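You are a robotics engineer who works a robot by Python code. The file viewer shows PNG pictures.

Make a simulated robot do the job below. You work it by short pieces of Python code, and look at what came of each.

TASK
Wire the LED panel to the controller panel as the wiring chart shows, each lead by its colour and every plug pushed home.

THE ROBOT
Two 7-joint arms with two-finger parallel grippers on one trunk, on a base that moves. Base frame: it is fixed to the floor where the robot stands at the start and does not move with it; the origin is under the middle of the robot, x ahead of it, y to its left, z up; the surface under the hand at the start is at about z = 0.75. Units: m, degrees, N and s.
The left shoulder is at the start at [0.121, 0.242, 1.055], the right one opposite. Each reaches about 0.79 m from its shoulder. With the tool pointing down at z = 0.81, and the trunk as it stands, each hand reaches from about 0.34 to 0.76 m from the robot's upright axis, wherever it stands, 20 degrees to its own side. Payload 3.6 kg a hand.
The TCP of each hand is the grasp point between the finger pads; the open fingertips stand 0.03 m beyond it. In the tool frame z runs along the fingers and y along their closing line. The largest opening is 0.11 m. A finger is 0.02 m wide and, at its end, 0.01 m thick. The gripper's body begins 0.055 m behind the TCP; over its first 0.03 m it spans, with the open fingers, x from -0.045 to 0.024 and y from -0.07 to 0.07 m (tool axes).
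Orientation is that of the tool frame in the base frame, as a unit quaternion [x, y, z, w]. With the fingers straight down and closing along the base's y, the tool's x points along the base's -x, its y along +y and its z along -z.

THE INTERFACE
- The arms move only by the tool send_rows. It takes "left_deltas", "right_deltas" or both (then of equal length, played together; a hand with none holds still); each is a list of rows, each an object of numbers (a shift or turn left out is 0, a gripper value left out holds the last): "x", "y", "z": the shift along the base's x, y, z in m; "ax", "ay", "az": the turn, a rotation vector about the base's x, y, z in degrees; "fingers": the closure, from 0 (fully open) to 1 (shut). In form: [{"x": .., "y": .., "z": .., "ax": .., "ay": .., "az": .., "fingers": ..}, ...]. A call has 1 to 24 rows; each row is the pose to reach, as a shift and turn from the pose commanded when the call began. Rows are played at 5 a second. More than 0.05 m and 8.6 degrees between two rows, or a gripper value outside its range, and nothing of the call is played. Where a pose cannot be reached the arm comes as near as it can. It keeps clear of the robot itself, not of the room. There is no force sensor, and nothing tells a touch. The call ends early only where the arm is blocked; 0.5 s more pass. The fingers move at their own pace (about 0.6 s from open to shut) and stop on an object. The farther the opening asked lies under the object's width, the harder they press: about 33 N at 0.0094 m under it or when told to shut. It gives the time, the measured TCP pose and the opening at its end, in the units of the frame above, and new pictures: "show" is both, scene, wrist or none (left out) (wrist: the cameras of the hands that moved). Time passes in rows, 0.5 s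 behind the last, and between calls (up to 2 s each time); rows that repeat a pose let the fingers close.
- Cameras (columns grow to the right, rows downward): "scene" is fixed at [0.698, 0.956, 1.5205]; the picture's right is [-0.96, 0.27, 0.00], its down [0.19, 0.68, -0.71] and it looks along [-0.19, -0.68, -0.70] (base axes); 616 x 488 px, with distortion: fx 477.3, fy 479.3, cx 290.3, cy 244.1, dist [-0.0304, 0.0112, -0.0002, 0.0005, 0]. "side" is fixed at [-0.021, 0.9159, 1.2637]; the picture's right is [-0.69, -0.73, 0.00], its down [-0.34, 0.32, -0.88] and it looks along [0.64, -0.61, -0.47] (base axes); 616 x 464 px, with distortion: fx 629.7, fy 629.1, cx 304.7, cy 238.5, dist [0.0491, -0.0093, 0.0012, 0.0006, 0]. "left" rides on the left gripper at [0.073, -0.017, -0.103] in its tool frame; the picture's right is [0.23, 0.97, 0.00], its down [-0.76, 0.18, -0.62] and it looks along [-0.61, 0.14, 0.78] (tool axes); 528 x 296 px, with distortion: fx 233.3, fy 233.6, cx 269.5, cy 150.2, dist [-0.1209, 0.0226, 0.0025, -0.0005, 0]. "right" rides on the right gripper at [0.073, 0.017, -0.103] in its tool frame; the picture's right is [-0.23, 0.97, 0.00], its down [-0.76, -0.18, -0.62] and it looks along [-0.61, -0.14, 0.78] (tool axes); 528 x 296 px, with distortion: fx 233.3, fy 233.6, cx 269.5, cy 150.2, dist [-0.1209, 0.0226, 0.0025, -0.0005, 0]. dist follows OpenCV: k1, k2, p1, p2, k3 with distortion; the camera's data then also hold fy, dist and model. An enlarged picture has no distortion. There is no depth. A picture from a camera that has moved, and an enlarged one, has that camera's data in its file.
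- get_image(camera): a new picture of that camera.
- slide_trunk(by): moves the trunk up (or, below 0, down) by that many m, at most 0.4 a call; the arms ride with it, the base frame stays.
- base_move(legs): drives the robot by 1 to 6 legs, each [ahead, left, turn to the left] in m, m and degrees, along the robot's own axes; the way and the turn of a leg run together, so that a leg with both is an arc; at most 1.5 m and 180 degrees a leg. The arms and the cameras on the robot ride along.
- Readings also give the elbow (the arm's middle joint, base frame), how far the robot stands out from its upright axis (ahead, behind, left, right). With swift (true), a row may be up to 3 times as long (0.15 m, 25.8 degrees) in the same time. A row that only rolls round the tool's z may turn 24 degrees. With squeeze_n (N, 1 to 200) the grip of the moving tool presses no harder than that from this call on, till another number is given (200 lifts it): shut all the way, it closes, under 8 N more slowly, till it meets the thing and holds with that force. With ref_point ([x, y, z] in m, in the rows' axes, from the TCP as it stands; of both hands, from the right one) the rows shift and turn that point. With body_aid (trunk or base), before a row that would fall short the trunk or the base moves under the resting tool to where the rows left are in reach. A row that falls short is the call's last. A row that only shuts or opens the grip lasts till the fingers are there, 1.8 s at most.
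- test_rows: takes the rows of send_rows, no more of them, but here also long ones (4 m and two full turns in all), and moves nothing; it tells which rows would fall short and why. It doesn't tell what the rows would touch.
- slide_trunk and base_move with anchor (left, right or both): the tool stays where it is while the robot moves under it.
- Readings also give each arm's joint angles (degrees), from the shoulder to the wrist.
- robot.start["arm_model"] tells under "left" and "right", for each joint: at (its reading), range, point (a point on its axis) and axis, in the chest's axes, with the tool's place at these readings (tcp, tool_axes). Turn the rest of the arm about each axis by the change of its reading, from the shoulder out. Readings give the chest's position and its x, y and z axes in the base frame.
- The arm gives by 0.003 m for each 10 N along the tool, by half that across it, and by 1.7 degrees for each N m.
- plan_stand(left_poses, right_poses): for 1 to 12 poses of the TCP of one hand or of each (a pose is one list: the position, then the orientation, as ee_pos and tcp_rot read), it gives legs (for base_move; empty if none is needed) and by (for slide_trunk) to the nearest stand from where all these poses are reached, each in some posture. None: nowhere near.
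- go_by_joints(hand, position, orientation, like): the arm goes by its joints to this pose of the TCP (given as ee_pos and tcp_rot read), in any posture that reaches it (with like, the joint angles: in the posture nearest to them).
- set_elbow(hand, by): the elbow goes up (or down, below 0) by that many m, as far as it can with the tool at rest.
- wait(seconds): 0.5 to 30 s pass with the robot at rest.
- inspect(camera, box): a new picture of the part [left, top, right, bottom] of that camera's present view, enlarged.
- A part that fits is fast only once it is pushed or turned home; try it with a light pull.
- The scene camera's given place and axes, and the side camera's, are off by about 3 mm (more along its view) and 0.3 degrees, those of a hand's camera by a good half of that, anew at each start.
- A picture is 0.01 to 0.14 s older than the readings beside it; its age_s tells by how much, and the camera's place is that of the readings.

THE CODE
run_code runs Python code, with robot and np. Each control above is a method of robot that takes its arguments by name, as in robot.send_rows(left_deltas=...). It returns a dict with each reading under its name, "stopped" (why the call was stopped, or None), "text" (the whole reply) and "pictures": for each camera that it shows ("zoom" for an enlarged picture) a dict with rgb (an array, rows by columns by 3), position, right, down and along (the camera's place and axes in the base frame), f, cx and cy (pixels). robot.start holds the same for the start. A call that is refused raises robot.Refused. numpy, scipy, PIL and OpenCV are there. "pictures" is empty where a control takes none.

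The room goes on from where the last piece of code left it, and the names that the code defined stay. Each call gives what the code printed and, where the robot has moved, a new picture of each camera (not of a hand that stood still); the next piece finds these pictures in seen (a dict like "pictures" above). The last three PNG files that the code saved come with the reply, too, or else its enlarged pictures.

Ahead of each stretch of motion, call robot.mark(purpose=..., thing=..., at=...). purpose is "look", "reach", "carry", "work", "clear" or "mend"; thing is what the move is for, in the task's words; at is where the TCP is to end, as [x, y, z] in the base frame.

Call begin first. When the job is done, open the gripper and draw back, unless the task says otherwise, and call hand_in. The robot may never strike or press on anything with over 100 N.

Request:
begin()

```text
The code runs in /workdir/runs/start0.
t: 0.0
left_ee_pos: [0.411, 0.2044, 1.0518]
left_tcp_rot: [-0.001, 1.0, 0.0, 0.0]
left_opening: 0.1102
left_joint angles: [145.6, 50.6, -97.4, 120.9, 163.9, -119.9, 111.7]
left_elbow: [0.2937, 0.4658, 1.1914]
right_ee_pos: [0.4503, -0.1105, 1.0458]
right_tcp_rot: [0.001, 1.0, 0.0, -0.001]
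right_opening: 0.11
right_joint angles: [140.8, 31.7, -96.7, 108.6, -95.5, 112.4, -141.1]
right_elbow: [0.3519, -0.3835, 1.2101]
trunk travel left (down, up): [-0.174, 0.589]
robot x, y, heading: [-0.0022, -0.0008, -0.3]
stands out: [0.509, 0.27, 0.53, 0.443]
chest position: [0.1018, -0.0001, 1.0612]
chest axes: [[0.959, 0.0, -0.2833], [0.0, 1.0, -0.0001], [0.2833, 0.0001, 0.959]]
at 0 s; pictures: scene, right, left, side
```

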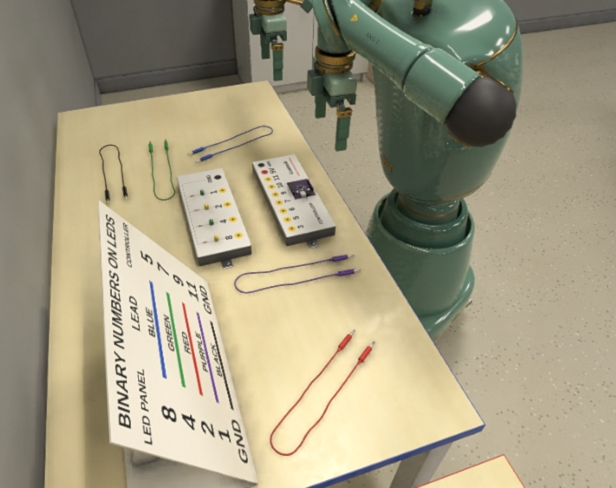

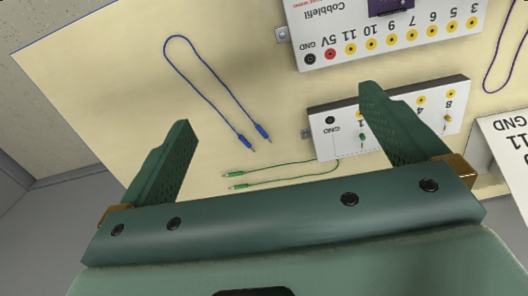

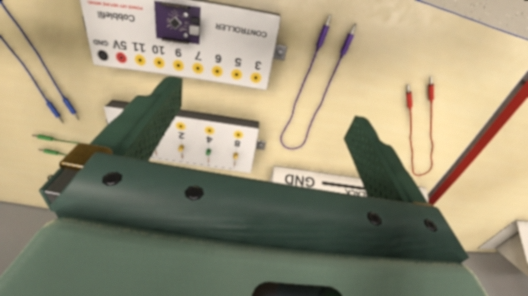

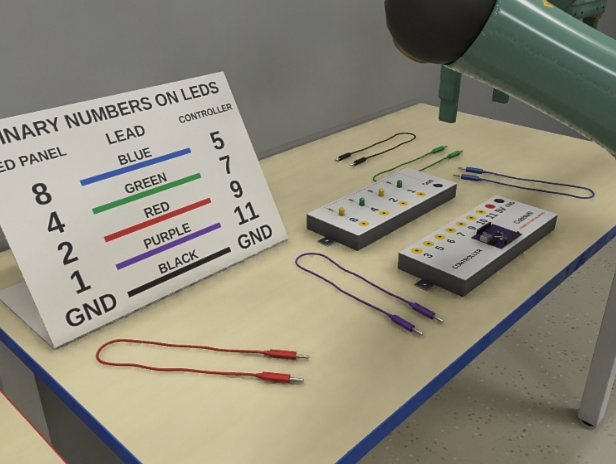

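```python
print(robot.start.keys())
print({k:v for k,v in robot.start.items() if k not in ('pictures','text')})
for c,p in robot.start['pictures'].items():
    print(c,{k:v for k,v in p.items() if k!='rgb'})
import os;print(os.getcwd(),os.listdir('.'))
r=robot.inspect(camera='scene',box=[165,140,345,280]); 
r=robot.inspect(camera='side',box=[295,160,575,310]);
r=robot.inspect(camera='side',box=[0,60,300,360]);
print(r)
```

```text
dict_keys(['stopped', 'text', 't', 'left_ee_pos', 'left_tcp_rot', 'left_opening', 'left_joint angles', 'left_elbow', 'right_ee_pos', 'right_tcp_rot', 'right_opening', 'right_joint angles', 'right_elbow', 'trunk travel left (down, up)', 'robot x, y, heading', 'stands out', 'chest position', 'chest axes', 'pictures', 'arm_model'])
{'stopped': None, 't': 0.0, 'left_ee_pos': [0.411, 0.2044, 1.0518], 'left_tcp_rot': [-0.001, 1.0, 0.0, 0.0], 'left_opening': 0.1102, 'left_joint angles': [145.6, 50.6, -97.4, 120.9, 163.9, -119.9, 111.7], 'left_elbow': [0.2937, 0.4658, 1.1914], 'right_ee_pos': [0.4503, -0.1105, 1.0458], 'right_tcp_rot': [0.001, 1.0, 0.0, -0.001], 'right_opening': 0.11, 'right_joint angles': [140.8, 31.7, -96.7, 108.6, -95.5, 112.4, -141.1], 'right_elbow': [0.3519, -0.3835, 1.2101], 'trunk travel left (down, up)': [-0.174, 0.589], 'robot x, y, heading': [-0.0022, -0.0008, -0.3], 'stands out': [0.509, 0.27, 0.53, 0.443], 'chest position': [0.1018, -0.0001, 1.0612], 'chest axes': [[0.959, 0.0, -0.2833], [0.0, 1.0, -0.0001], [0.2833, 0.0001, 0.959]], 'arm_model': {'left': {'at': [145.57, 50.6, -97.35, 120.9, 163.86, -119.86, 111.68], 'range': [[-66.0, 170.0], [-23.0, 147.0], [-147.0, 147.0], [2.0, 144.0], [-164.0, 164.0], [-164.0, 164.0], [-172.0, 172.0]], 'point': [[0.0193, 0.1736, 0.0001], [0.0193, 0.2417, 0.0001], [0.0528, 0.314, 0.0492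], [0.1468, 0.4644, 0.1799], [0.1895, 0.388, 0.2209], [0.2439, 0.2045, 0.2623], [0.2595, 0.2044, 0.2096]], 'axis': [[0.0, -1.0, -0.0001], [-0.8252, 0.0, 0.5648], [-0.3585, -0.7728, -0.5238], [0.7625, 0.0813, -0.6418], [-0.278, 0.937, -0.2117], [-0.9139, 0.3192, 0.2506], [-0.2841, 0.0009, 0.9588]], 'slides': [False, False, False, False, False, False, False], 'tcp': [0.2979, 0.2043, 0.0802], 'tool_axes': [[-0.9588, -0.0013, -0.2841], [-0.001, 1.0, -0.0012], [0.2841, -0.0009, -0.9588]]}, 'right': {'at': [140.78, 31.71, -96.71, 108.59, -95.5, 112.37, -141.07], 'range': [[-66.0, 170.0], [-23.0, 147.0], [-147.0, 147.0], [2.0, 144.0], [-164.0, 164.0], [-164.0, 164.0], [-172.0, 172.0]], 'point': [[0.0193, -0.1737, 0.0001], [0.0193, -0.2418, 0.0001], [0.0696, -0.291, 0.0618], [0.1992, -0.3811, 0.2155], [0.2389, -0.2986, 0.2463], [0.2834, -0.1089, 0.2666], [0.2989, -0.1089, 0.2138]], 'axis': [[0.0, -1.0, -0.0001], [0.7751, 0.0, -0.6318], [0.5375, -0.5257, 0.6594], [-0.731, 0.0993, 0.6751], [0.227, 0.9684, 0.1034], [-0.3804, 0.6734, -0.6339], [0.2829, -0.0003, -0.9591]], 'slides': [False, False, False, False, False, False, False], 'tcp': [0.3371, -0.109, 0.0843], 'tool_axes': [[-0.9591, -0.0002, -0.2829], [-0.0001, 1.0, -0.0003], [0.2829, -0.0003, -0.9591]]}}}
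scene {'position': array([0.698 , 0.956 , 1.5205]), 'right': array([-0.9636,  0.2675,  0.    ]), 'down': array([ 0.1884,  0.6788, -0.7098]), 'along': array([-0.1899, -0.6839, -0.7044]), 'f': 477.3, 'cx': 290.3, 'cy': 244.1, 'fy': 479.3, 'dist': array([-0.0304,  0.0112, -0.0002,  0.0005,  0.    ]), 'model': 'radial', 'age_s': 0.02}
right {'position': array([ 0.3781, -0.0923,  1.1501]), 'right': array([ 0.2277,  0.9737, -0.0015]), 'down': array([ 0.7616, -0.1771,  0.6234]), 'along': array([ 0.6068, -0.1431, -0.7819]), 'f': 233.3, 'cx': 269.5, 'cy': 150.2, 'fy': 233.6, 'dist': array([-0.1209,  0.0226,  0.0025, -0.0005,  0.    ]), 'model': 'radial', 'age_s': 0.031}
left {'position': array([0.3394, 0.1877, 1.1557]), 'right': array([-0.2294,  0.9733, -0.0017]), 'down': array([0.7608, 0.1804, 0.6235]), 'along': array([ 0.6072,  0.1417, -0.7819]), 'f': 233.3, 'cx': 269.5, 'cy': 150.2, 'fy': 233.6, 'dist': array([-0.1209,  0.0226,  0.0025, -0.0005,  0.    ]), 'model': 'radial', 'age_s': 0.03}
side {'position': array([-0.021 ,  0.9159,  1.2637]), 'right': array([-0.6872, -0.7264,  0.    ]), 'down': array([-0.3434,  0.3248, -0.8812]), 'along': array([ 0.6402, -0.6056, -0.4727]), 'f': 629.7, 'cx': 304.7, 'cy': 238.5, 'fy': 629.1, 'dist': array([ 0.0491, -0.0093,  0.0012,  0.0006,  0.    ]), 'model': 'radial', 'age_s': 0.039}
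/workdir/runs/start0 ['now.json', '.link', '.new', '.mark', '.shown', 'printed.txt', 'pics']
{'stopped': None, 'text': '1.54 times; it has an f, cx and cy of its own', '1.54 times; it has an f, cx and cy of its own': '', 'pictures': {'zoom': {'position': array([-0.021 ,  0.9159,  1.2637]), 'right': array([-0.6872, -0.7264,  0.    ]), 'down': array([-0.3434,  0.3248, -0.8812]), 'along': array([ 0.6402, -0.6056, -0.4727]), 'f': 971.3, 'cx': 490.1, 'cy': 274.8, 'age_s': 0.039, 'rgb': array([[[121, 123, 119],
        [121, 122, 118],
        [122, 123, 118],
        ...,
        [106, 105,  99],
        [107, 107, 101],
        [106, 107, 101]],

       [[121, 121, 118],
        [122, 122, 118],
        [122, 122, 118],
        ...,
        [107, 106, 100],
        [106, 106,  99],
        [106, 107, 101]],

       [[121, 121, 118],
        [122, 122, 118],
        [121, 121, 117],
        ...,
        [108, 107, 100],
        [109, 108, 101],
        [107, 108, 101]],

       ...,

       [[ 46,  45,  42],
        [ 45,  44,  40],
        [ 44,  43,  39],
        ...,
        [161, 151, 118],
        [160, 150, 117],
        [161, 150, 118]],

       [[ 43,  43,  39],
        [ 42,  42,  38],
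        [ 42,  41,  37],
        ...,
        [159, 150, 117],
        [162, 152, 119],
        [161, 151, 119]],

       [[ 44,  43,  39],
        [ 45,  45,  41],
        [ 44,  45,  40],
        ...,
        [159, 149, 118],
        [161, 151, 120],
        [161, 151, 119]]], shape=(462, 616, 3), dtype=uint8)}}}
at 0 s; pictures: 002_zoom.png, 003_zoom.png, 004_zoom.png
```

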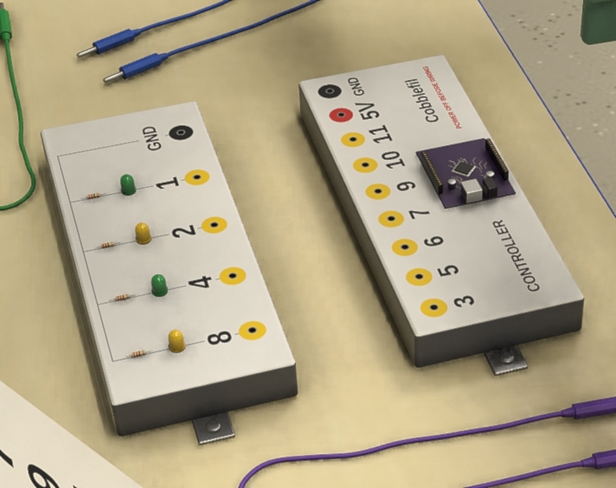

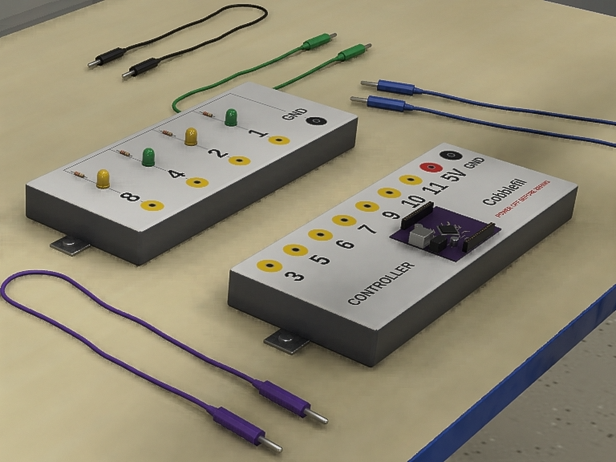

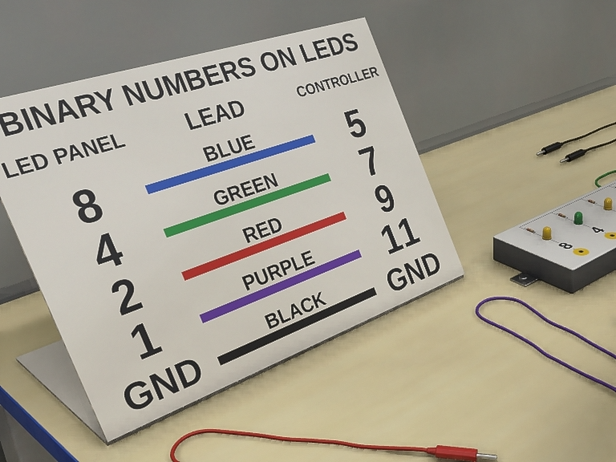

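```python
import cv2, pickle
from PIL import Image, ImageDraw
from scipy.spatial.transform import Rotation as Rot
from scipy.optimize import least_squares
np.set_printoptions(precision=4,suppress=True,linewidth=160)
def camR(p):
    R=np.array([p['right'],p['down'],p['along']],float)
    U,_,Vt=np.linalg.svd(R); return U@Vt
def proj(p,X):
    X=np.atleast_2d(X).astype(float)
    c=(X-np.array(p['position']))@camR(p).T
    x=c[:,0]/c[:,2];y=c[:,1]/c[:,2]
    if p.get('dist') is not None:
        k1,k2,p1,p2,k3=p['dist'];r2=x*x+y*y
        s=1+k1*r2+k2*r2**2+k3*r2**3
        x,y=x*s+2*p1*x*y+p2*(r2+2*x*x),y*s+p1*(r2+2*y*y)+2*p2*x*y
    return np.stack([p['f']*x+p['cx'],p.get('fy',p['f'])*y+p['cy']],1)
def ray(p,uv):
    K=np.array([[p['f'],0,p['cx']],[0,p.get('fy',p['f']),p['cy']],[0,0,1.]])
    d=np.array(p['dist'],float) if p.get('dist') is not None else np.zeros(5)
    n=cv2.undistortPointsIter(np.array(uv,float).reshape(1,1,2),K,d,None,None,(3,100,1e-9)).ravel()
    v=camR(p).T@np.array([n[0],n[1],1]);return np.array(p['position'],float),v/np.linalg.norm(v)
def onz(p,uv,z):
    o,v=ray(p,uv);return o+v*(z-o[2])/v[2]
def tri(obs):
    A=np.zeros((3,3));b=np.zeros(3);rs=[ray(p,uv) for p,uv in obs]
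    for o,v in rs:
        M=np.eye(3)-np.outer(v,v);A+=M;b+=M@o
    X=np.linalg.solve(A,b)
    return X,[np.linalg.norm(np.cross(X-o,v)) for o,v in rs]
Z={}
def zoom(name,cam,box):
    Z[name]=robot.inspect(camera=cam,box=[int(b) for b in box])['pictures']['zoom'];return Z[name]
def save(name,rgb): Image.fromarray(rgb).save(name+'.png')
zoom('sc_ctl','scene',[235,150,345,250]);zoom('sc_led','scene',[160,165,270,275]);zoom('sd_ctl','side',[400,185,560,295])
for k in Z: print(k,Z[k]['rgb'].shape,Z[k]['f'])
```

```text
sc_ctl (488, 616, 3) 2333.0
sc_led (488, 616, 3) 2118.7
sd_ctl (462, 616, 3) 2453.8
at 0 s; pictures: 005_zoom.png, 006_zoom.png, 007_zoom.png
```

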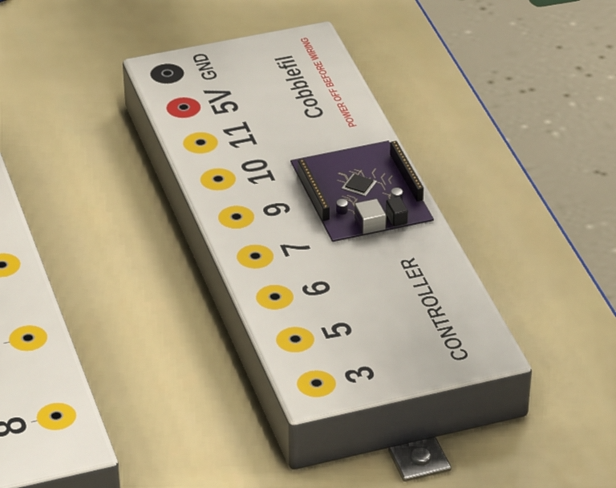

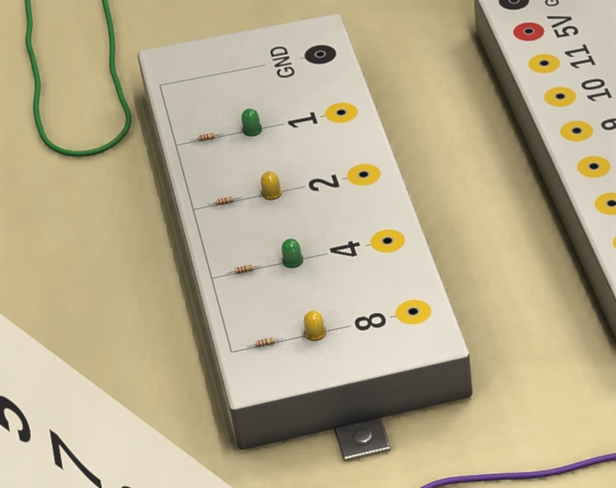

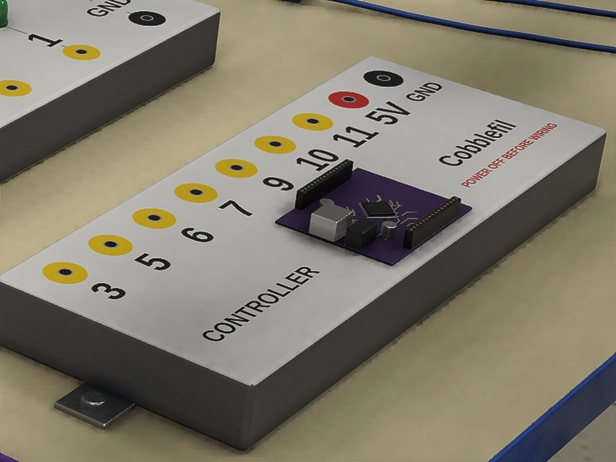

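```python
zoom('sd_led','side',[300,160,460,280]);zoom('r_pan','right',[280,0,500,165]);zoom('l_pan','left',[75,10,295,175])
for k in Z: print(k,Z[k]['rgb'].shape,Z[k]['f'])
```

```text
sc_ctl (488, 616, 3) 2333.0
sc_led (488, 616, 3) 2118.7
sd_ctl (462, 616, 3) 2453.8
sd_led (462, 616, 3) 2422.5
r_pan (296, 528, 3) 354.7
l_pan (296, 528, 3) 367.8
at 0 s; pictures: 008_zoom.png, 009_zoom.png, 010_zoom.png
```

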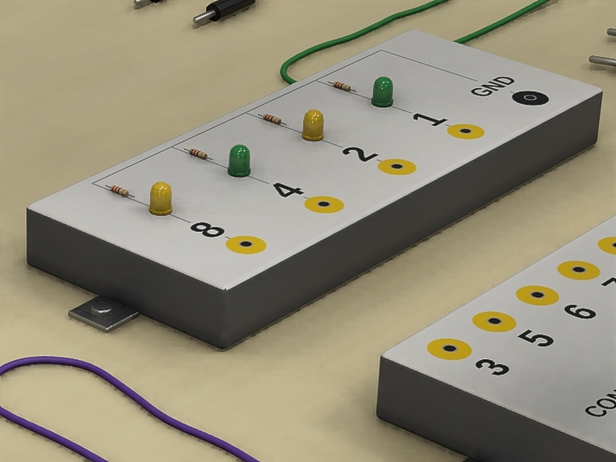

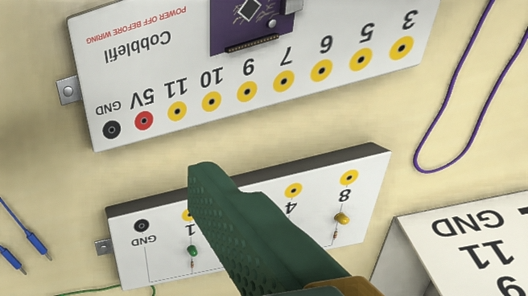

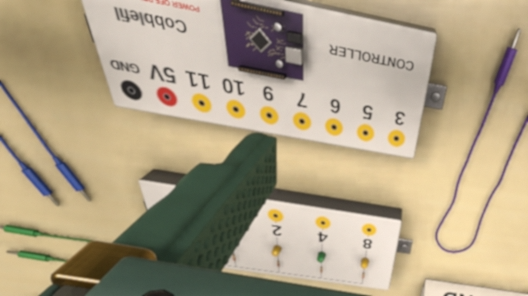

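```python
def hole(p,uv,r=5,black=False):
    g=p['rgb'].astype(float)
    g=g[...,0]  # red channel: bright on yellow and red rings
    u,v=uv
    for it in range(6):
        x0,y0=int(round(u)),int(round(v))
        ys,xs=np.mgrid[y0-r-1:y0+r+2,x0-r-1:x0+r+2]
        P=g[ys,xs];m=(xs-u)**2+(ys-v)**2<=r*r
        top=np.percentile(P[m],80);lo=P[m].min()
        w=np.clip((top-P)/(top-lo)-0.3,0,None)*m
        u,v=(w*xs).sum()/w.sum(),(w*ys).sum()/w.sum()
    return np.array([u,v])
C=['3','5','6','7','9','10','11','5V','G'];L=['8','4','2','1','G']
raw={
'sc_ctl':dict(zip(['C'+c for c in C],[(316,383),(295,339),(274,296),(255,256),(236,216),(218,179),(200,142),(183,107),(167,73)])),
'sd_ctl':dict(zip(['C'+c for c in C],[(65,272),(110,244),(153,217),(195,192),(236,167),(275,144),(312,121),(348,99),(383,78)])),
'sc_led':dict(zip(['L'+c for c in L],[(413,311),(387,240),(363,174),(341,112),(320,54)])),
'sd_led':dict(zip(['L'+c for c in L],[(246,244),(323,204),(396,166),(465,131),(530,97)])),
'r_pan':{**dict(zip(['C'+c for c in C],[(401,48),(360,59),(321,70),(284,81),(247,91),(211,101),(177,111),(144,120),(111,129)])),'L8':(349,177),'L4':(293,190),'LG':(141,226)},
'l_pan':{**dict(zip(['C'+c for c in C],[(396,138),(365,132),(334,127),(302,121),(269,115),(236,109),(202,102),(167,96),(131,89)])),'L8':(369,229),'L4':(323,222),'L2':(275,215)}}
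obs={}
for im,d in raw.items():
    for k,uv in d.items():
        q=np.array(uv,float) if k[1]=='G' else hole(Z[im],uv,6 if im[0]=='s' else (3 if k[0]=='L' else 4))
        obs.setdefault(k,[]).append((im,q))
for k,o in obs.items():
    X,e=tri([(Z[i],q) for i,q in o]);X2,e2=tri([(Z[i],q) for i,q in o if i[0]=='s'])
    print(k,X,np.array(e)*1000,X2,np.array(e2)*1000)
```

```text
C3 [0.4845 0.1973 0.7844] [2.5179 3.261  2.9073 0.5737] [0.4837 0.1952 0.7823] [2.4493 2.4493]
C5 [0.4859 0.1655 0.7845] [2.5333 3.2498 2.8701 0.5606] [0.4851 0.1631 0.7824] [2.436 2.436]
C6 [0.4874 0.1336 0.7846] [2.5667 3.2301 2.8332 0.5752] [0.4866 0.1312 0.7825] [2.4551 2.4551]
C7 [0.4888 0.1018 0.7847] [2.5748 3.2171 2.7724 0.5408] [0.4881 0.0992 0.7826] [2.4449 2.4449]
C9 [0.4903 0.0699 0.7848] [2.6049 3.1878 2.6979 0.5275] [0.4896 0.0672 0.7828] [2.4466 2.4466]
C10 [0.4917 0.0381 0.7849] [2.6353 3.1784 2.6724 0.5285] [0.491  0.0352 0.7828] [2.4481 2.4481]
C11 [0.4932 0.0062 0.785 ] [2.6687 3.1839 2.6363 0.5055] [0.4925 0.0032 0.7829] [2.4583 2.4583]
C5V [ 0.4946 -0.0256  0.7851] [2.6886 3.133  2.5718 0.5142] [ 0.494  -0.0287  0.7831] [2.4505 2.4505]
CG [ 0.4958 -0.0575  0.7848] [2.7642 2.8748 2.4847 0.91  ] [ 0.4954 -0.0606  0.783 ] [2.4554 2.4554]
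L8 [0.6045 0.1867 0.7845] [2.4755 3.5471 2.8221 0.5002] [0.6041 0.1846 0.7822] [2.6102 2.6102]
L4 [0.6071 0.131  0.7845] [2.5125 3.5293 2.6939 0.4647] [0.6067 0.1286 0.7822] [2.626 2.626]
L2 [0.6091 0.0746 0.7837] [2.8646 2.6756 0.8815] [0.6093 0.0727 0.7824] [2.6389 2.6389]
L1 [0.6119 0.0167 0.7826] [2.6546 2.6546] [0.6119 0.0167 0.7826] [2.6546 2.6546]
LG [ 0.6148 -0.0363  0.7853] [2.3367 3.6659 2.7598] [ 0.6143 -0.0391  0.7829] [2.5215 2.5215]
at 0 s; pictures: none, as the robot has not moved
```

```python
zoom('sc_red','scene',[305,310,405,385]);zoom('sc_pur','scene',[290,230,390,305]);zoom('sc_blu','scene',[135,115,235,190])
```

```text
at 0 s; pictures: 011_zoom.png, 012_zoom.png, 013_zoom.png
```

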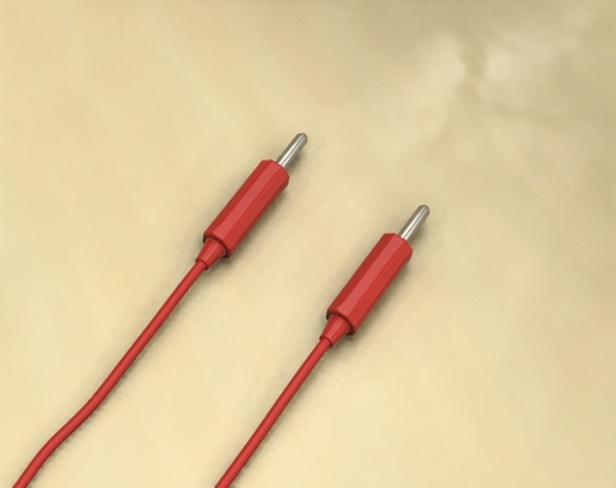

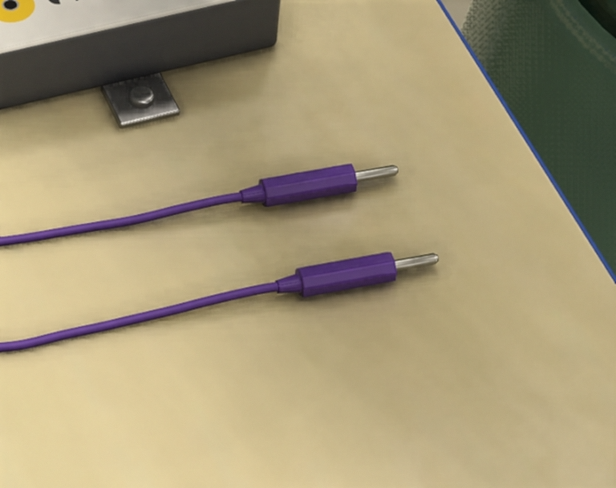

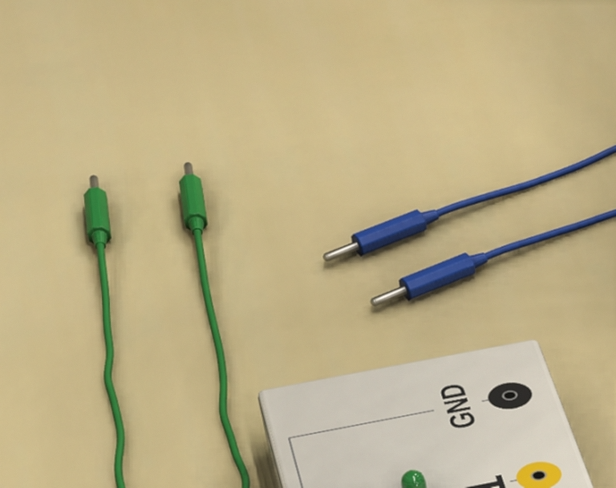

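```python
zoom('sd_red','side',[235,330,337,405]);zoom('sd_pur','side',[365,280,467,355]);zoom('sd_blu','side',[410,125,512,200])
```

```text
at 0 s; pictures: 014_zoom.png, 015_zoom.png, 016_zoom.png
```

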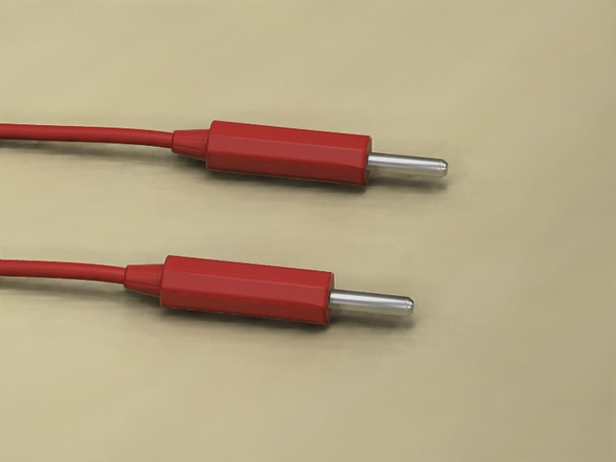

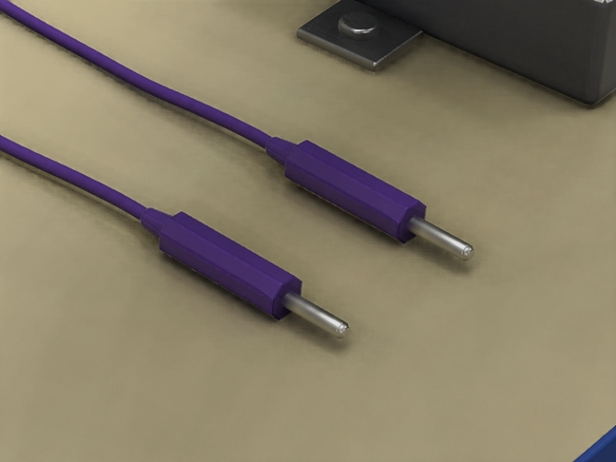

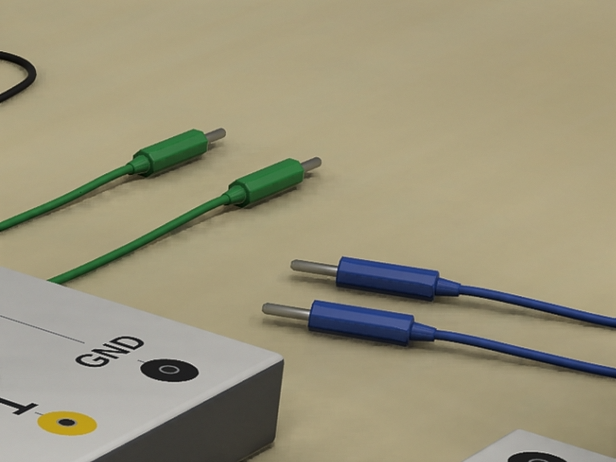

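```python
zoom('sc_blk','scene',[70,135,170,210]);zoom('sd_blk','side',[322,115,424,190]);zoom('r_blu','right',[205,110,305,200])
```

```text
at 0 s; pictures: 017_zoom.png, 018_zoom.png, 019_zoom.png
```

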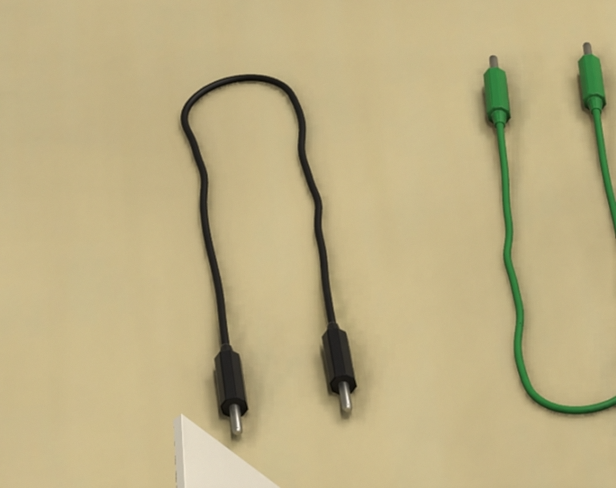

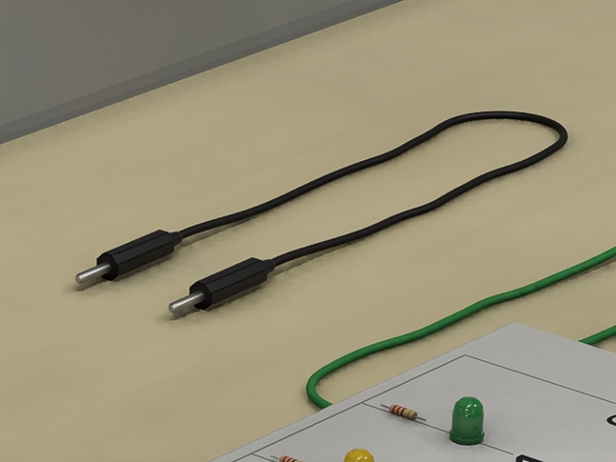

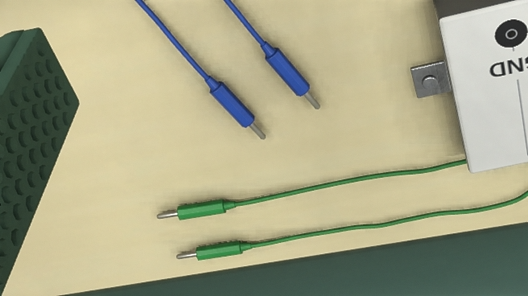

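```python
pl={
'sc_red':{'redA':[(303,136),(277,168),(215,246)],'redB':[(426,208),(400,241),(340,321)]},
'sd_red':{'redA':[(447,168),(367,160),(209,145)],'redB':[(413,306),(329,298),(164,281)]},
'sc_pur':{'purA':[(398,170),(355,177),(262,193)],'purB':[(438,258),(394,266),(299,283)]},
'sd_pur':{'purA':[(472,253),(412,223),(296,160)],'purB':[(348,330),(288,299),(172,233)]},
'sc_blu':{'bluA':[(324,258),(359,245),(421,221)],'bluB':[(372,303),(407,290),(470,264)],'grnA':[(94,177),(95,195),(98,236)],'grnB':[(188,164),(190,183),(195,223)]},
'sd_blu':{'bluA':[(291,265),(339,271),(436,286)],'bluB':[(262,309),(311,315),(411,331)],'grnA':[(225,132),(200,141),(143,163)],'grnB':[(320,161),(295,170),(239,193)]},
'sc_blk':{'blkA':[(237,436),(234,406),(227,358)],'blkB':[(347,414),(344,384),(335,336)]},
'sd_blk':{'blkA':[(76,280),(107,266),(167,242)],'blkB':[(169,310),(200,295),(260,269)]},
'r_blu':{'bluA':[(265,138),(249,121),(216,86)],'bluB':[(318,108),(304,90),(274,53)],'grnA':[(177,256),(197,253),(239,248)],'grnB':[(157,216),(179,213),(224,207)]}}
OBS=[]  # (point, camname, picture, uv, sigma px)
cn={'sc':'scene','sd':'side','r':'right','l':'left'}
for k,o in obs.items():
    for im,q in o: OBS.append((k,cn[im.split('_')[0]],Z[im],q,0.7 if k[1]=='G' else 0.25))
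for im,d in pl.items():
    for k,pts in d.items():
        for s,q in zip('tfr',pts): OBS.append((k+s,cn[im.split('_')[0]],Z[im],np.array(q,float),1.5 if im[0]=='s' else 1.0))
CAMS=['scene','side','left','right']
def corr(p,e):
    # e: 3 shift (camera axes), 3 rotation (camera axes)
    R=camR(p);q=dict(p)
    q['position']=np.array(p['position'])+R.T@e[:3]
    R2=(R.T@Rot.from_rotvec(e[3:]).as_matrix()).T
    q['right'],q['down'],q['along']=R2
    return q
def BA(OBS,extra=None):
    names=sorted({o[0] for o in OBS});ix={n:i for i,n in enumerate(names)}
    X0=np.array([tri([(o[2],o[3]) for o in OBS if o[0]==n])[0] for n in names])
    sig={'scene':[.003,.003,.005]+[np.radians(.3)]*3,'side':[.003,.003,.005]+[np.radians(.3)]*3,'left':[.0017,.0017,.0025]+[np.radians(.2)]*3,'right':[.0017,.0017,.0025]+[np.radians(.2)]*3}
    groups={}
    for o in OBS: groups.setdefault((o[1],id(o[2])),[]).append(o)
    def f(x):
        E=x[:24].reshape(4,6);X=x[24:].reshape(-1,3);r=[]
        for (c,_),g in groups.items():
            q=corr(g[0][2],E[CAMS.index(c)])
            r.append(((proj(q,X[[ix[o[0]] for o in g]])-np.array([o[3] for o in g]))/np.array([o[4] for o in g])[:,None]).ravel())
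        for i,c in enumerate(CAMS): r.append(E[i]/np.array(sig[c]))
        zs=X[[ix[n] for n in names if n[0] in 'CL'],2];r.append((zs-zs.mean())/0.0002)
        zs=X[[ix[n] for n in names if n[:3] in('red','pur','blu','grn','blk')],2];r.append((zs-zs.mean())/0.0004)
        return np.concatenate(r)
    s=least_squares(f,np.r_[np.zeros(24),X0.ravel()],x_scale=0.001,loss='soft_l1')
    return dict(zip(CAMS,s.x[:24].reshape(4,6))),dict(zip(names,s.x[24:].reshape(-1,3))),s
E,P,s=BA(OBS)
print(np.sqrt(np.mean(s.fun**2)))
for c in CAMS: print(c,E[c][:3]*1000,np.degrees(E[c][3:]))
for k in P:
    if k[0] in 'CL': print(k,P[k])
for k in ['red','pur','blu','grn','blk']:
  for ab in 'AB':
    t,f_,r=P[k+ab+'t'],P[k+ab+'f'],P[k+ab+'r'];a=t-r
    print(k+ab,'tip',t,'front',f_,'rear',r,'pin %.1f body %.1f head %.1f'%(np.linalg.norm(t-f_)*1e3,np.linalg.norm(f_-r)*1e3,np.degrees(np.arctan2(a[1],a[0]))))
```

```text
0.400709522559629
scene [-0.4735 -0.069  -2.7756] [-0.2468 -0.0249 -0.0064]
side [ 1.6031 -1.6946  0.1626] [ 0.0608 -0.1884  0.2455]
left [0.3063 0.5358 1.0722] [-0.0473  0.0441  0.0516]
right [-0.2394 -0.9737  0.1593] [ 0.1833 -0.072  -0.0312]
C10 [0.4929 0.0389 0.783 ]
C11 [0.4943 0.007  0.783 ]
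C3 [0.4855 0.1985 0.783 ]
C5 [0.487  0.1665 0.783 ]
C5V [ 0.4958 -0.0249  0.783 ]
C6 [0.4884 0.1347 0.783 ]
C7 [0.4899 0.1027 0.783 ]
C9 [0.4914 0.0708 0.783 ]
CG [ 0.4971 -0.0567  0.7829]
L1 [0.6137 0.0204 0.783 ]
L2 [0.6111 0.0762 0.783 ]
L4 [0.6085 0.132  0.783 ]
L8 [0.6059 0.1879 0.7831]
LG [ 0.6162 -0.0356  0.783 ]
redA tip [0.4376 0.477  0.7558] front [0.4505 0.4874 0.7562] rear [0.4779 0.508  0.7558] pin 16.7 body 34.2 head -142.5
redB tip [0.4108 0.512  0.7559] front [0.4238 0.5224 0.7562] rear [0.451  0.5428 0.7559] pin 16.7 body 34.0 head -142.6
purA tip [0.3661 0.2914 0.756 ] front [0.3826 0.2914 0.756 ] rear [0.4172 0.2898 0.7559] pin 16.5 body 34.6 head 178.3
purB tip [0.3678 0.3349 0.756 ] front [0.3842 0.335  0.7559] rear [0.4186 0.3336 0.7558] pin 16.4 body 34.4 head 178.6
bluA tip [ 0.6778 -0.1962  0.756 ] front [ 0.6617 -0.2024  0.7561] rear [ 0.6307 -0.215   0.7559] pin 17.3 body 33.5 head 21.8
bluB tip [ 0.6616 -0.1558  0.7558] front [ 0.6456 -0.1615  0.7561] rear [ 0.6143 -0.1735  0.7561] pin 17.0 body 33.5 head 20.5
grnA tip [ 0.7744 -0.2922  0.756 ] front [ 0.7748 -0.2766  0.756 ] rear [ 0.7762 -0.2429  0.7558] pin 15.7 body 33.6 head -92.1
grnB tip [ 0.7307 -0.2918  0.756 ] front [ 0.7311 -0.2755  0.7561] rear [ 0.7321 -0.2415  0.756 ] pin 16.4 body 34.0 head -91.6
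blkA tip [ 0.8939 -0.0376  0.7559] front [ 0.8953 -0.0562  0.756 ] rear [ 0.8977 -0.0908  0.7559] pin 18.6 body 34.6 head 94.0
blkB tip [ 0.8501 -0.0405  0.7558] front [ 0.8511 -0.059   0.7561] rear [ 0.8536 -0.094   0.756 ] pin 18.5 body 35.1 head 93.8
at 0 s; pictures: none, as the robot has not moved
```

```python
S0={c:corr(robot.start['pictures'][c],E[c]) for c in CAMS}
sc,sd=S0['scene'],S0['side']
print('table',[onz(sc,uv,0.75) for uv in [(58,112),(268,82),(484,425),(310,487),(46,487)]])
print('chart top -y',tri([(sc,(99,200)),(sd,(223,71))]))
print('chart bottom +y',tri([(sc,(256,482)),(sd,(54,347))]),onz(sd,(54,347),.75),'bottom -y',onz(sd,(287,240),.75))
print('chart top +y', ray(sc,(110,443)), onz(sc,(110,443),0.98))
def plen(p,pts,z=0.752):
    X=np.array([onz(p,q,z) for q in pts]);return np.linalg.norm(np.diff(X,axis=0),axis=1).sum(),X[:,:2]
print('red',plen(sc,[(339,350),(315,381),(295,406),(277,425),(271,439),(275,450),(286,454),(297,447),(306,431),(325,404),(345,380),(360,362)]))
print('pur',plen(sc,[(332,259),(305,265),(275,269),(246,273),(237,277),(235,284),(239,291),(249,292),(270,287),(305,282),(338,274)]))
print('blk',plen(corr(Z['sc_blk'],E['scene']),[(227,358),(219,290),(205,225),(203,175),(185,120),(195,93),(245,77),(287,88),(302,120),(304,160),(318,205),(322,265),(335,336)]))
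print('blu',plen(sc,[(204,149),(230,139),(250,130),(263,126),(271,128),(271,133),(262,137),(240,146),(212,156)]))
print('grn',plen(sc,[(151,153),(153,175),(155,192),(160,198),(168,199),(174,196),(173,185),(170,170),(167,150)]))
for nm,im,pts in [('ctl','sc_ctl',[(124,60),(329,22),(531,372),(291,424)]),('led','sc_led',[(139,50),(339,14),(469,356),(232,408)])]:
    print(nm,[onz(corr(Z[im],E['scene']),q,0.783) for q in pts])
zoom('h1','scene',[270,10,400,160]);zoom('h2','scene',[215,0,325,90]);zoom('h3','side',[410,30,540,130])
```

```text
table [array([ 1.05  , -0.5572,  0.75  ]), array([ 0.3561, -0.5701,  0.75  ]), array([0.2949, 0.7106, 0.75  ]), array([0.6035, 0.7249, 0.75  ]), array([0.994, 0.619, 0.75 ])]
chart top -y (array([0.8427, 0.2867, 1.0162]), [np.float64(0.0004063277330464072), np.float64(0.00040632773304621374)])
chart bottom +y (array([0.6816, 0.699 , 0.756 ]), [np.float64(0.0010374904904523116), np.float64(0.0010374904904524875)]) [0.6894 0.6976 0.75  ] bottom -y [0.6977 0.2808 0.75  ]
chart top +y (array([0.699 , 0.9577, 1.5225]), array([ 0.2246, -0.4328, -0.8731])) [0.8385 0.6888 0.98  ]
red (np.float64(0.46232278994339787), array([[0.4802, 0.5092],
       [0.5428, 0.558 ],
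       [0.5899, 0.5937],
       [0.6279, 0.6179],
       [0.6432, 0.6381],
       [0.6413, 0.657 ],
       [0.626 , 0.6679],
       [0.606 , 0.6618],
       [0.5844, 0.6405],
       [0.5394, 0.604 ],
       [0.4907, 0.5705],
       [0.4517, 0.5436]]))
pur (np.float64(0.4711780839468471), array([[0.417 , 0.2854],
       [0.4797, 0.2865],
       [0.5458, 0.2804],
       [0.6088, 0.2749],
       [0.6297, 0.2809],
       [0.6375, 0.2989],
       [0.633 , 0.3198],
       [0.6135, 0.3279],
       [0.5683, 0.3265],
       [0.4937, 0.333 ],
       [0.4189, 0.3305]]))
blk (np.float64(0.46028853345610327), array([[ 0.8989, -0.0955],
       [ 0.902 , -0.1451],
       [ 0.908 , -0.1959],
       [ 0.9089, -0.2357],
       [ 0.9171, -0.2835],
       [ 0.9127, -0.3054],
       [ 0.8899, -0.313 ],
       [ 0.8708, -0.2981],
       [ 0.8645, -0.2689],
       [ 0.8643, -0.2356],
       [ 0.859 , -0.1979],
       [ 0.8585, -0.1516],
       [ 0.8544, -0.0987]]))
blu (np.float64(0.459994519945024), array([[ 0.6289, -0.218 ],
       [ 0.548 , -0.2488],
       [ 0.4814, -0.2809],
       [ 0.4387, -0.2923],
       [ 0.418 , -0.2747],
       [ 0.4246, -0.2478],
       [ 0.4553, -0.2339],
       [ 0.5269, -0.2051],
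       [ 0.6121, -0.1775]]))
grn (np.float64(0.4624758617459478), array([[ 0.7765, -0.2391],
       [ 0.7781, -0.1331],
       [ 0.7781, -0.0584],
       [ 0.7676, -0.0306],
       [ 0.7484, -0.0211],
       [ 0.7325, -0.029 ],
       [ 0.7306, -0.0751],
       [ 0.732 , -0.1433],
       [ 0.7314, -0.2418]]))
ctl [array([ 0.517 , -0.0744,  0.783 ]), array([ 0.4005, -0.0791,  0.783 ]), array([0.3872, 0.2184, 0.783 ]), array([0.5039, 0.2221, 0.783 ])]
led [array([ 0.7157, -0.0669,  0.783 ]), array([ 0.5991, -0.0706,  0.783 ]), array([0.5853, 0.2266, 0.783 ]), array([0.7025, 0.2306, 0.783 ])]
at 0 s; pictures: 020_zoom.png, 021_zoom.png, 022_zoom.png
```

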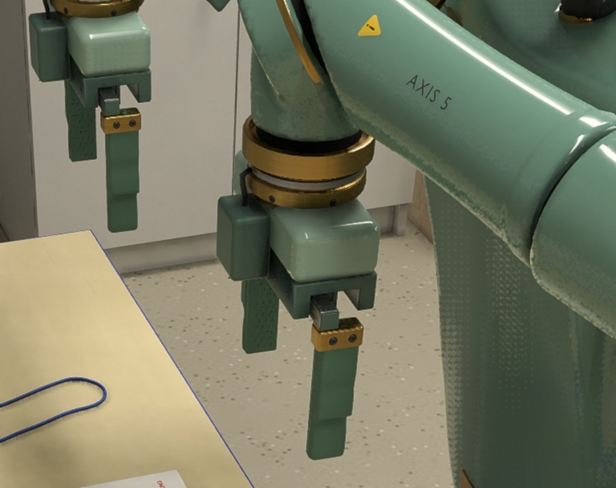

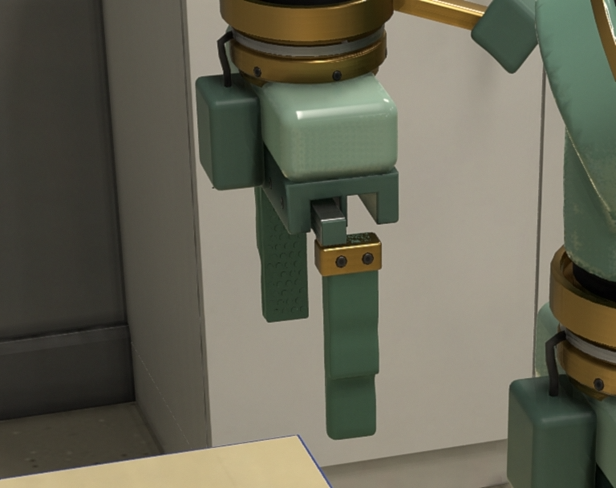

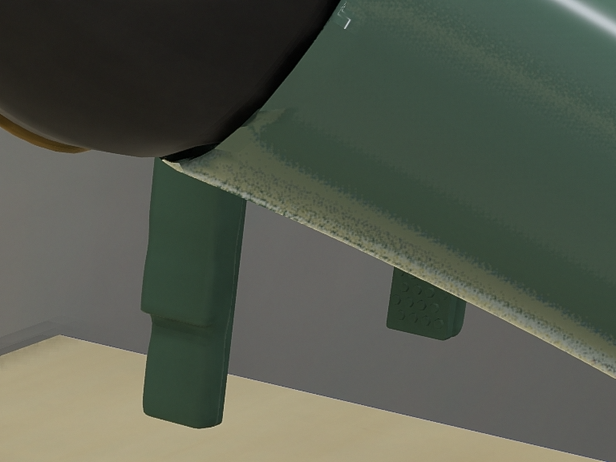

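```python
AM=robot.start['arm_model']
def chestT(r):
    T=np.eye(4);A=np.array(r['chest axes']).T;U,_,Vt=np.linalg.svd(A);T[:3,:3]=U@Vt;T[:3,3]=r['chest position'];return T
def rod(a,t):
    K=np.array([[0,-a[2],a[1]],[a[2],0,-a[0]],[-a[1],a[0],0]]);return np.eye(3)+np.sin(t)*K+(1-np.cos(t))*K@K
MD={}
for h in AM:
    m=AM[h];ax=np.array(m['axis']);ax/=np.linalg.norm(ax,axis=1)[:,None]
    A=np.array(m['tool_axes']).T;U,_,Vt=np.linalg.svd(A)
    MD[h]=dict(q0=np.array(m['at']),rng=np.array(m['range']),pt=np.array(m['point']),ax=ax,tcp=np.array(m['tcp']),R=U@Vt)
def fk(h,q,Tc):
    m=MD[h];R=Tc[:3,:3].copy();t=Tc[:3,3].copy();pts=[];axs=[]
    for i in range(7):
        pts.append(R@m['pt'][i]+t);axs.append(R@m['ax'][i])
        Ri=rod(m['ax'][i],np.radians(q[i]-m['q0'][i]))
        t=t+R@(m['pt'][i]-Ri@m['pt'][i]);R=R@Ri
    return R@m['tcp']+t,R@m['R'],np.array(pts),np.array(axs)
def ik(h,p,R,q,Tc,n=80,margin=2):
    q=np.array(q,float);rng=MD[h]['rng']
    for it in range(n):
        p1,R1,pts,axs=fk(h,q,Tc)
        e=np.r_[p-p1,0.3*Rot.from_matrix(R@R1.T).as_rotvec()]
        if np.linalg.norm(e)<2e-4: return q,True
        J=np.vstack([np.cross(axs,p1-pts).T,0.3*axs.T])
        dq=J.T@np.linalg.solve(J@J.T+1e-3*np.eye(6),e)
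        lo=(q<=rng[:,0]+margin+1e-6)&(dq<0)|(q>=rng[:,1]-margin-1e-6)&(dq>0)
        if lo.any():
            J[:,lo]=0;dq=J.T@np.linalg.solve(J@J.T+1e-3*np.eye(6),e)
        dq=np.degrees(dq);dq*=min(1,20/max(1e-9,np.abs(dq).max()))
        q=np.clip(q+dq,rng[:,0]+margin,rng[:,1]-margin)
    return q,False
Tc0=chestT(robot.start)
for h in AM:
    p,R,pts,axs=fk(h,MD[h]['q0'],Tc0);print(h,p,'\n',pts,'\n',axs)
def Rgrasp(hd,th=45,cfg=1):
    h=np.radians(hd);t=np.radians(th);u=np.array([np.cos(h),np.sin(h),0]);k=np.array([0,0,1.])
    z=u*np.cos(t)-k*np.sin(t);x=cfg*(u*np.sin(t)+k*np.cos(t));return np.array([x,np.cross(z,x),z]).T
def Rins(g,th=45,cfg=1):
    h=np.radians(g);t=np.radians(th);u=np.array([np.cos(h),np.sin(h),0]);k=np.array([0,0,1.])
    z=u*np.sin(t)-k*np.cos(t);x=cfg*(-u*np.cos(t)-k*np.sin(t));return np.array([x,np.cross(z,x),z]).T
HD={}
for k in ['red','pur','blu','grn','blk']:
  for ab in 'AB':
    a=P[k+ab+'t']-P[k+ab+'r'];HD[k+ab]=np.degrees(np.arctan2(a[1],a[0]))
for k in ['redA','purA','bluA','grnA','blkA','blkB']:
    c=(P[k+'f']+P[k+'r'])/2
    for cfg in (1,-1):
        R=Rgrasp(HD[k],45,cfg);p=c-R[:,2]*0.03
        for h in (['left'] if c[1]>0 else ['right','left']):
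            r=robot.plan_stand(**{h+'_poses':[list(p)+list(Rot.from_matrix(R).as_quat())]})
            print(k,cfg,h,r['text'] if r else r)
```

```text
left [0.4102 0.2042 1.0537] 
 [[0.1203 0.1735 1.0558]
 [0.1203 0.2416 1.0558]
 [0.1664 0.3139 1.0934]
 [0.2935 0.4643 1.1921]
 [0.3461 0.3879 1.2193]
 [0.41   0.2044 1.2436]
 [0.41   0.2043 1.1887]] 
 [[-0.     -1.      0.    ]
 [-0.6314  0.0001  0.7755]
 [-0.4922 -0.7728 -0.4007]
 [ 0.5495  0.0812 -0.8316]
 [-0.3266  0.937  -0.1244]
 [-0.8055  0.3193  0.4992]
 [-0.0008  0.001   1.    ]]
right [ 0.449  -0.1091  1.0466] 
 [[ 0.1203 -0.1738  1.0558]
 [ 0.1203 -0.2419  1.0559]
 [ 0.1861 -0.2911  1.1008]
 [ 0.3539 -0.3812  1.2115]
 [ 0.4007 -0.2987  1.2298]
 [ 0.4491 -0.109   1.2366]
 [ 0.449  -0.109   1.1816]] 
 [[-0.     -1.      0.    ]
 [ 0.5644 -0.0001 -0.8255]
 [ 0.7023 -0.5256  0.4801]
 [-0.5098  0.0994  0.8545]
 [ 0.247   0.9684  0.0348]
 [-0.5444  0.6733 -0.5002]
 [-0.0004 -0.0004 -1.    ]]
redA 1 left legs: [[0.075, 0.15, 0.0]]
by: 0.0
redA -1 left legs: [[0.075, 0.15, 0.0]]
by: 0.0
purA 1 left legs: []
by: 0.0
purA -1 left legs: []
by: 0.0
bluA 1 right legs: []
by: 0.0
bluA 1 left legs: [[0.15, -0.15, 0.0]]
by: 0.0
bluA -1 right legs: []
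by: 0.0
bluA -1 left legs: [[0.15, -0.15, 0.0]]
by: 0.0
grnA 1 right legs: [[0.15, 0.075, 0.0], [0.0, 0.0, 15.0]]
by: 0.0
grnA 1 left legs: [[0.075, -0.075, 0.0], [0.0, 0.0, -30.0]]
by: -0.1
grnA -1 right legs: [[0.15, 0.075, 0.0], [0.0, 0.0, 15.0]]
by: 0.0
grnA -1 left legs: [[0.075, -0.075, 0.0], [0.0, 0.0, -30.0]]
by: -0.1
blkA 1 right legs: [[0.225, -0.15, 0.0], [0.0, 0.0, 60.0]]
by: 0.1
blkA 1 left legs: [[0.225, 0.0, 0.0], [0.0, 0.0, -90.0]]
by: 0.0
blkA -1 right legs: [[0.225, -0.15, 0.0], [0.0, 0.0, 60.0]]
by: 0.1
blkA -1 left legs: [[0.225, 0.0, 0.0], [0.0, 0.0, -90.0]]
by: 0.0
blkB 1 right legs: [[0.15, -0.075, 0.0], [0.0, 0.0, 60.0]]
by: 0.0
blkB 1 left legs: [[0.15, -0.15, 0.0], [0.0, 0.0, -60.0]]
by: 0.0
blkB -1 right legs: [[0.15, -0.075, 0.0], [0.0, 0.0, 60.0]]
by: 0.0
blkB -1 left legs: [[0.15, -0.15, 0.0], [0.0, 0.0, -60.0]]
by: 0.0
at 0 s; pictures: scene, side
```

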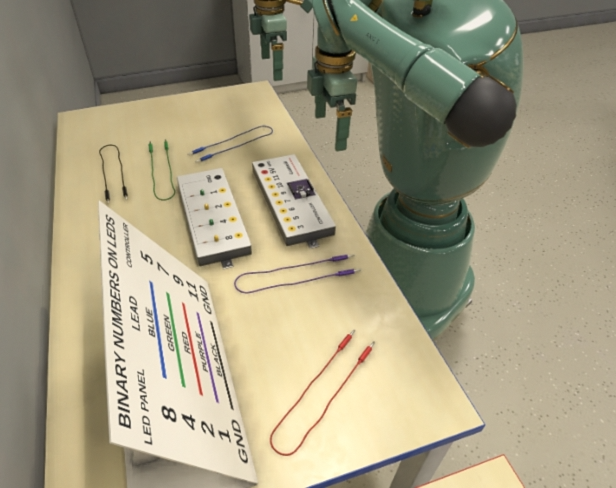

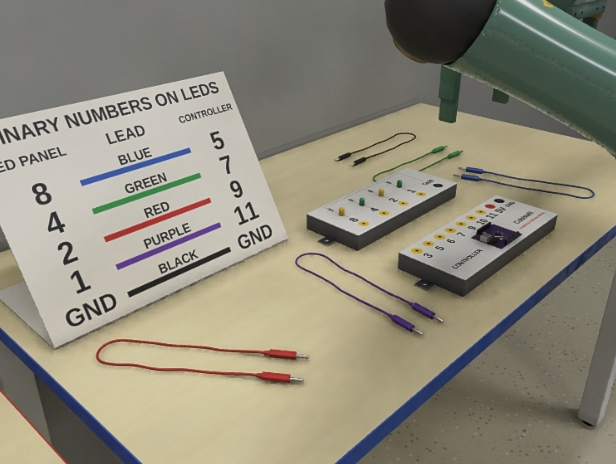

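```python
zoom('t1','scene',[330,40,560,350]);zoom('t2','scene',[340,330,560,488]);zoom('t3','side',[400,180,616,464])
def ony(p,uv,y):
    o,v=ray(p,uv);return o+v*(y-o[1])/v[1]
for uv in [(372,70),(375,110),(378,150),(385,180),(392,195),(368,235)]: print(uv,ony(sc,uv,0.0))
print('leg',onz(sd,(590,420),0),onz(sd,(590,420),0.0))
print('other table',onz(sc,(504,455),0.75),onz(sc,(425,487),0.75))
```

```text
(372, 70) [0.2404 0.     1.0352]
(375, 110) [0.2192 0.     0.9313]
(378, 150) [0.1949 0.     0.8117]
(385, 180) [0.1592 0.     0.7065]
(392, 195) [ 0.1282 -0.      0.6462]
(368, 235) [0.1849 0.     0.5007]
leg [ 0.397  -0.5441  0.    ] [ 0.397  -0.5441  0.    ]
other table [0.2905 0.7633 0.75  ] [0.4343 0.7724 0.75  ]
at 0 s; pictures: 044_zoom.png, 045_zoom.png, 046_zoom.png
```

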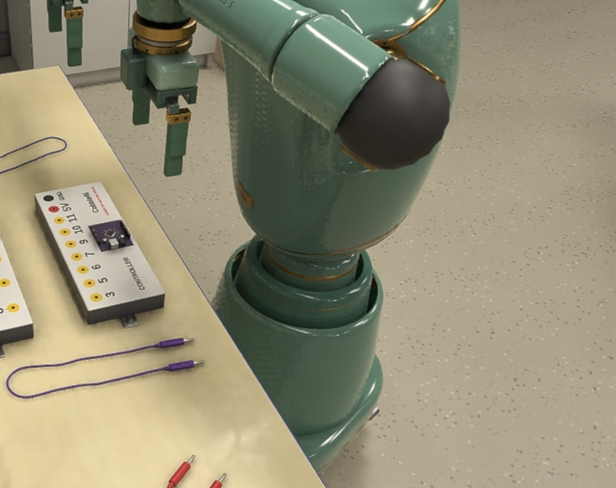

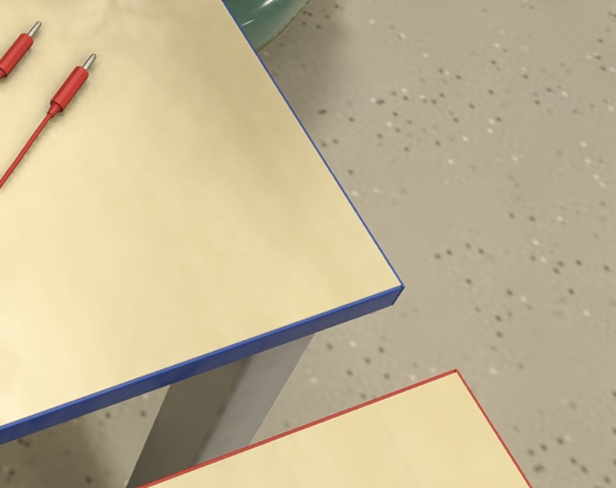

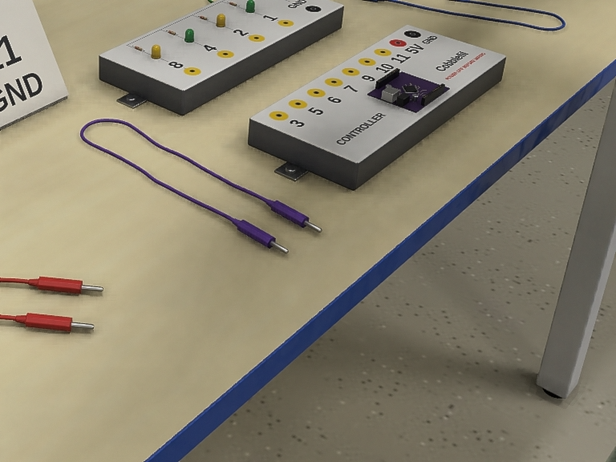

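```python
def pose(r,h): return np.array(r[h+'_ee_pos']),Rot.from_quat(r[h+'_tcp_rot']).as_matrix()
def fingerlines(p,R,op):
    Ls=[]
    for s in (1,-1):
        y0=s*op/2;y1=s*(op/2+0.01)
        for y in (y0,y1): Ls.append([(-.01,y,0),(-.01,y,.03),(.01,y,.03),(.01,y,0)])
        for x in (-.01,.01): Ls.append([(x,y0,.03),(x,y1,.03)])
    return [np.array(l)@R.T+p for l in Ls]
def draw(pic,lines,col=(255,0,255),img=None):
    im=pic['rgb'].copy() if img is None else img
    for l in lines:
        uv=proj(pic,l)
        cv2.polylines(im,[np.round(uv*16).astype(np.int32)],False,col,1,cv2.LINE_AA,4)
    return im
def zat(cam,X,half,base=None,name=None):
    b=S0[cam] if base is None else base
    u,v=proj(b,X)[0];H,W=robot.start['pictures'][cam]['rgb'].shape[:2]
    hv=half*H/W
    u=np.clip(u,half,W-half);v=np.clip(v,hv,H-hv)
    z=robot.inspect(camera=cam,box=[int(round(u-half)),int(round(v-hv)),int(round(u+half)),int(round(v+hv))])['pictures']['zoom']
    q=corr(z,E[cam]);q['raw']=z;q['cam']=cam
    return q
ims=[]
for h in ('left','right'):
    p,R=pose(robot.start,h);ls=fingerlines(p,R,0.11)
    a=zat('scene',p+R[:,2]*0.02,50);b=zat('side',p+R[:,2]*0.02,60)
    ims.append(np.vstack([draw(a,ls),draw(b,ls)]))
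save('ov1',np.hstack(ims))
ims=[]
for h in ('left','right'):
    p,R=pose(robot.start,h);ls=fingerlines(p,R,0.11)
    ims.append(np.hstack([draw(zat(h,p+R@np.array([0,s*.055,.022]),60),ls) for s in (-1,1)]))
    c=robot.start['pictures'][h];print(h,R.T@(c['position']-p),camR(c)@R)
save('ov2',np.vstack(ims))
```

```text
left [ 0.0716 -0.0166 -0.1039] [[ 0.2274  0.9738  0.0017]
 [-0.7611  0.1789 -0.6235]
 [-0.6074  0.1405  0.7818]]
right [ 0.0724  0.0181 -0.1042] [[-0.2257  0.9742  0.0011]
 [-0.7607 -0.1756 -0.6249]
 [-0.6086 -0.1419  0.7807]]
at 0 s; pictures: ov1.png, ov2.png
```

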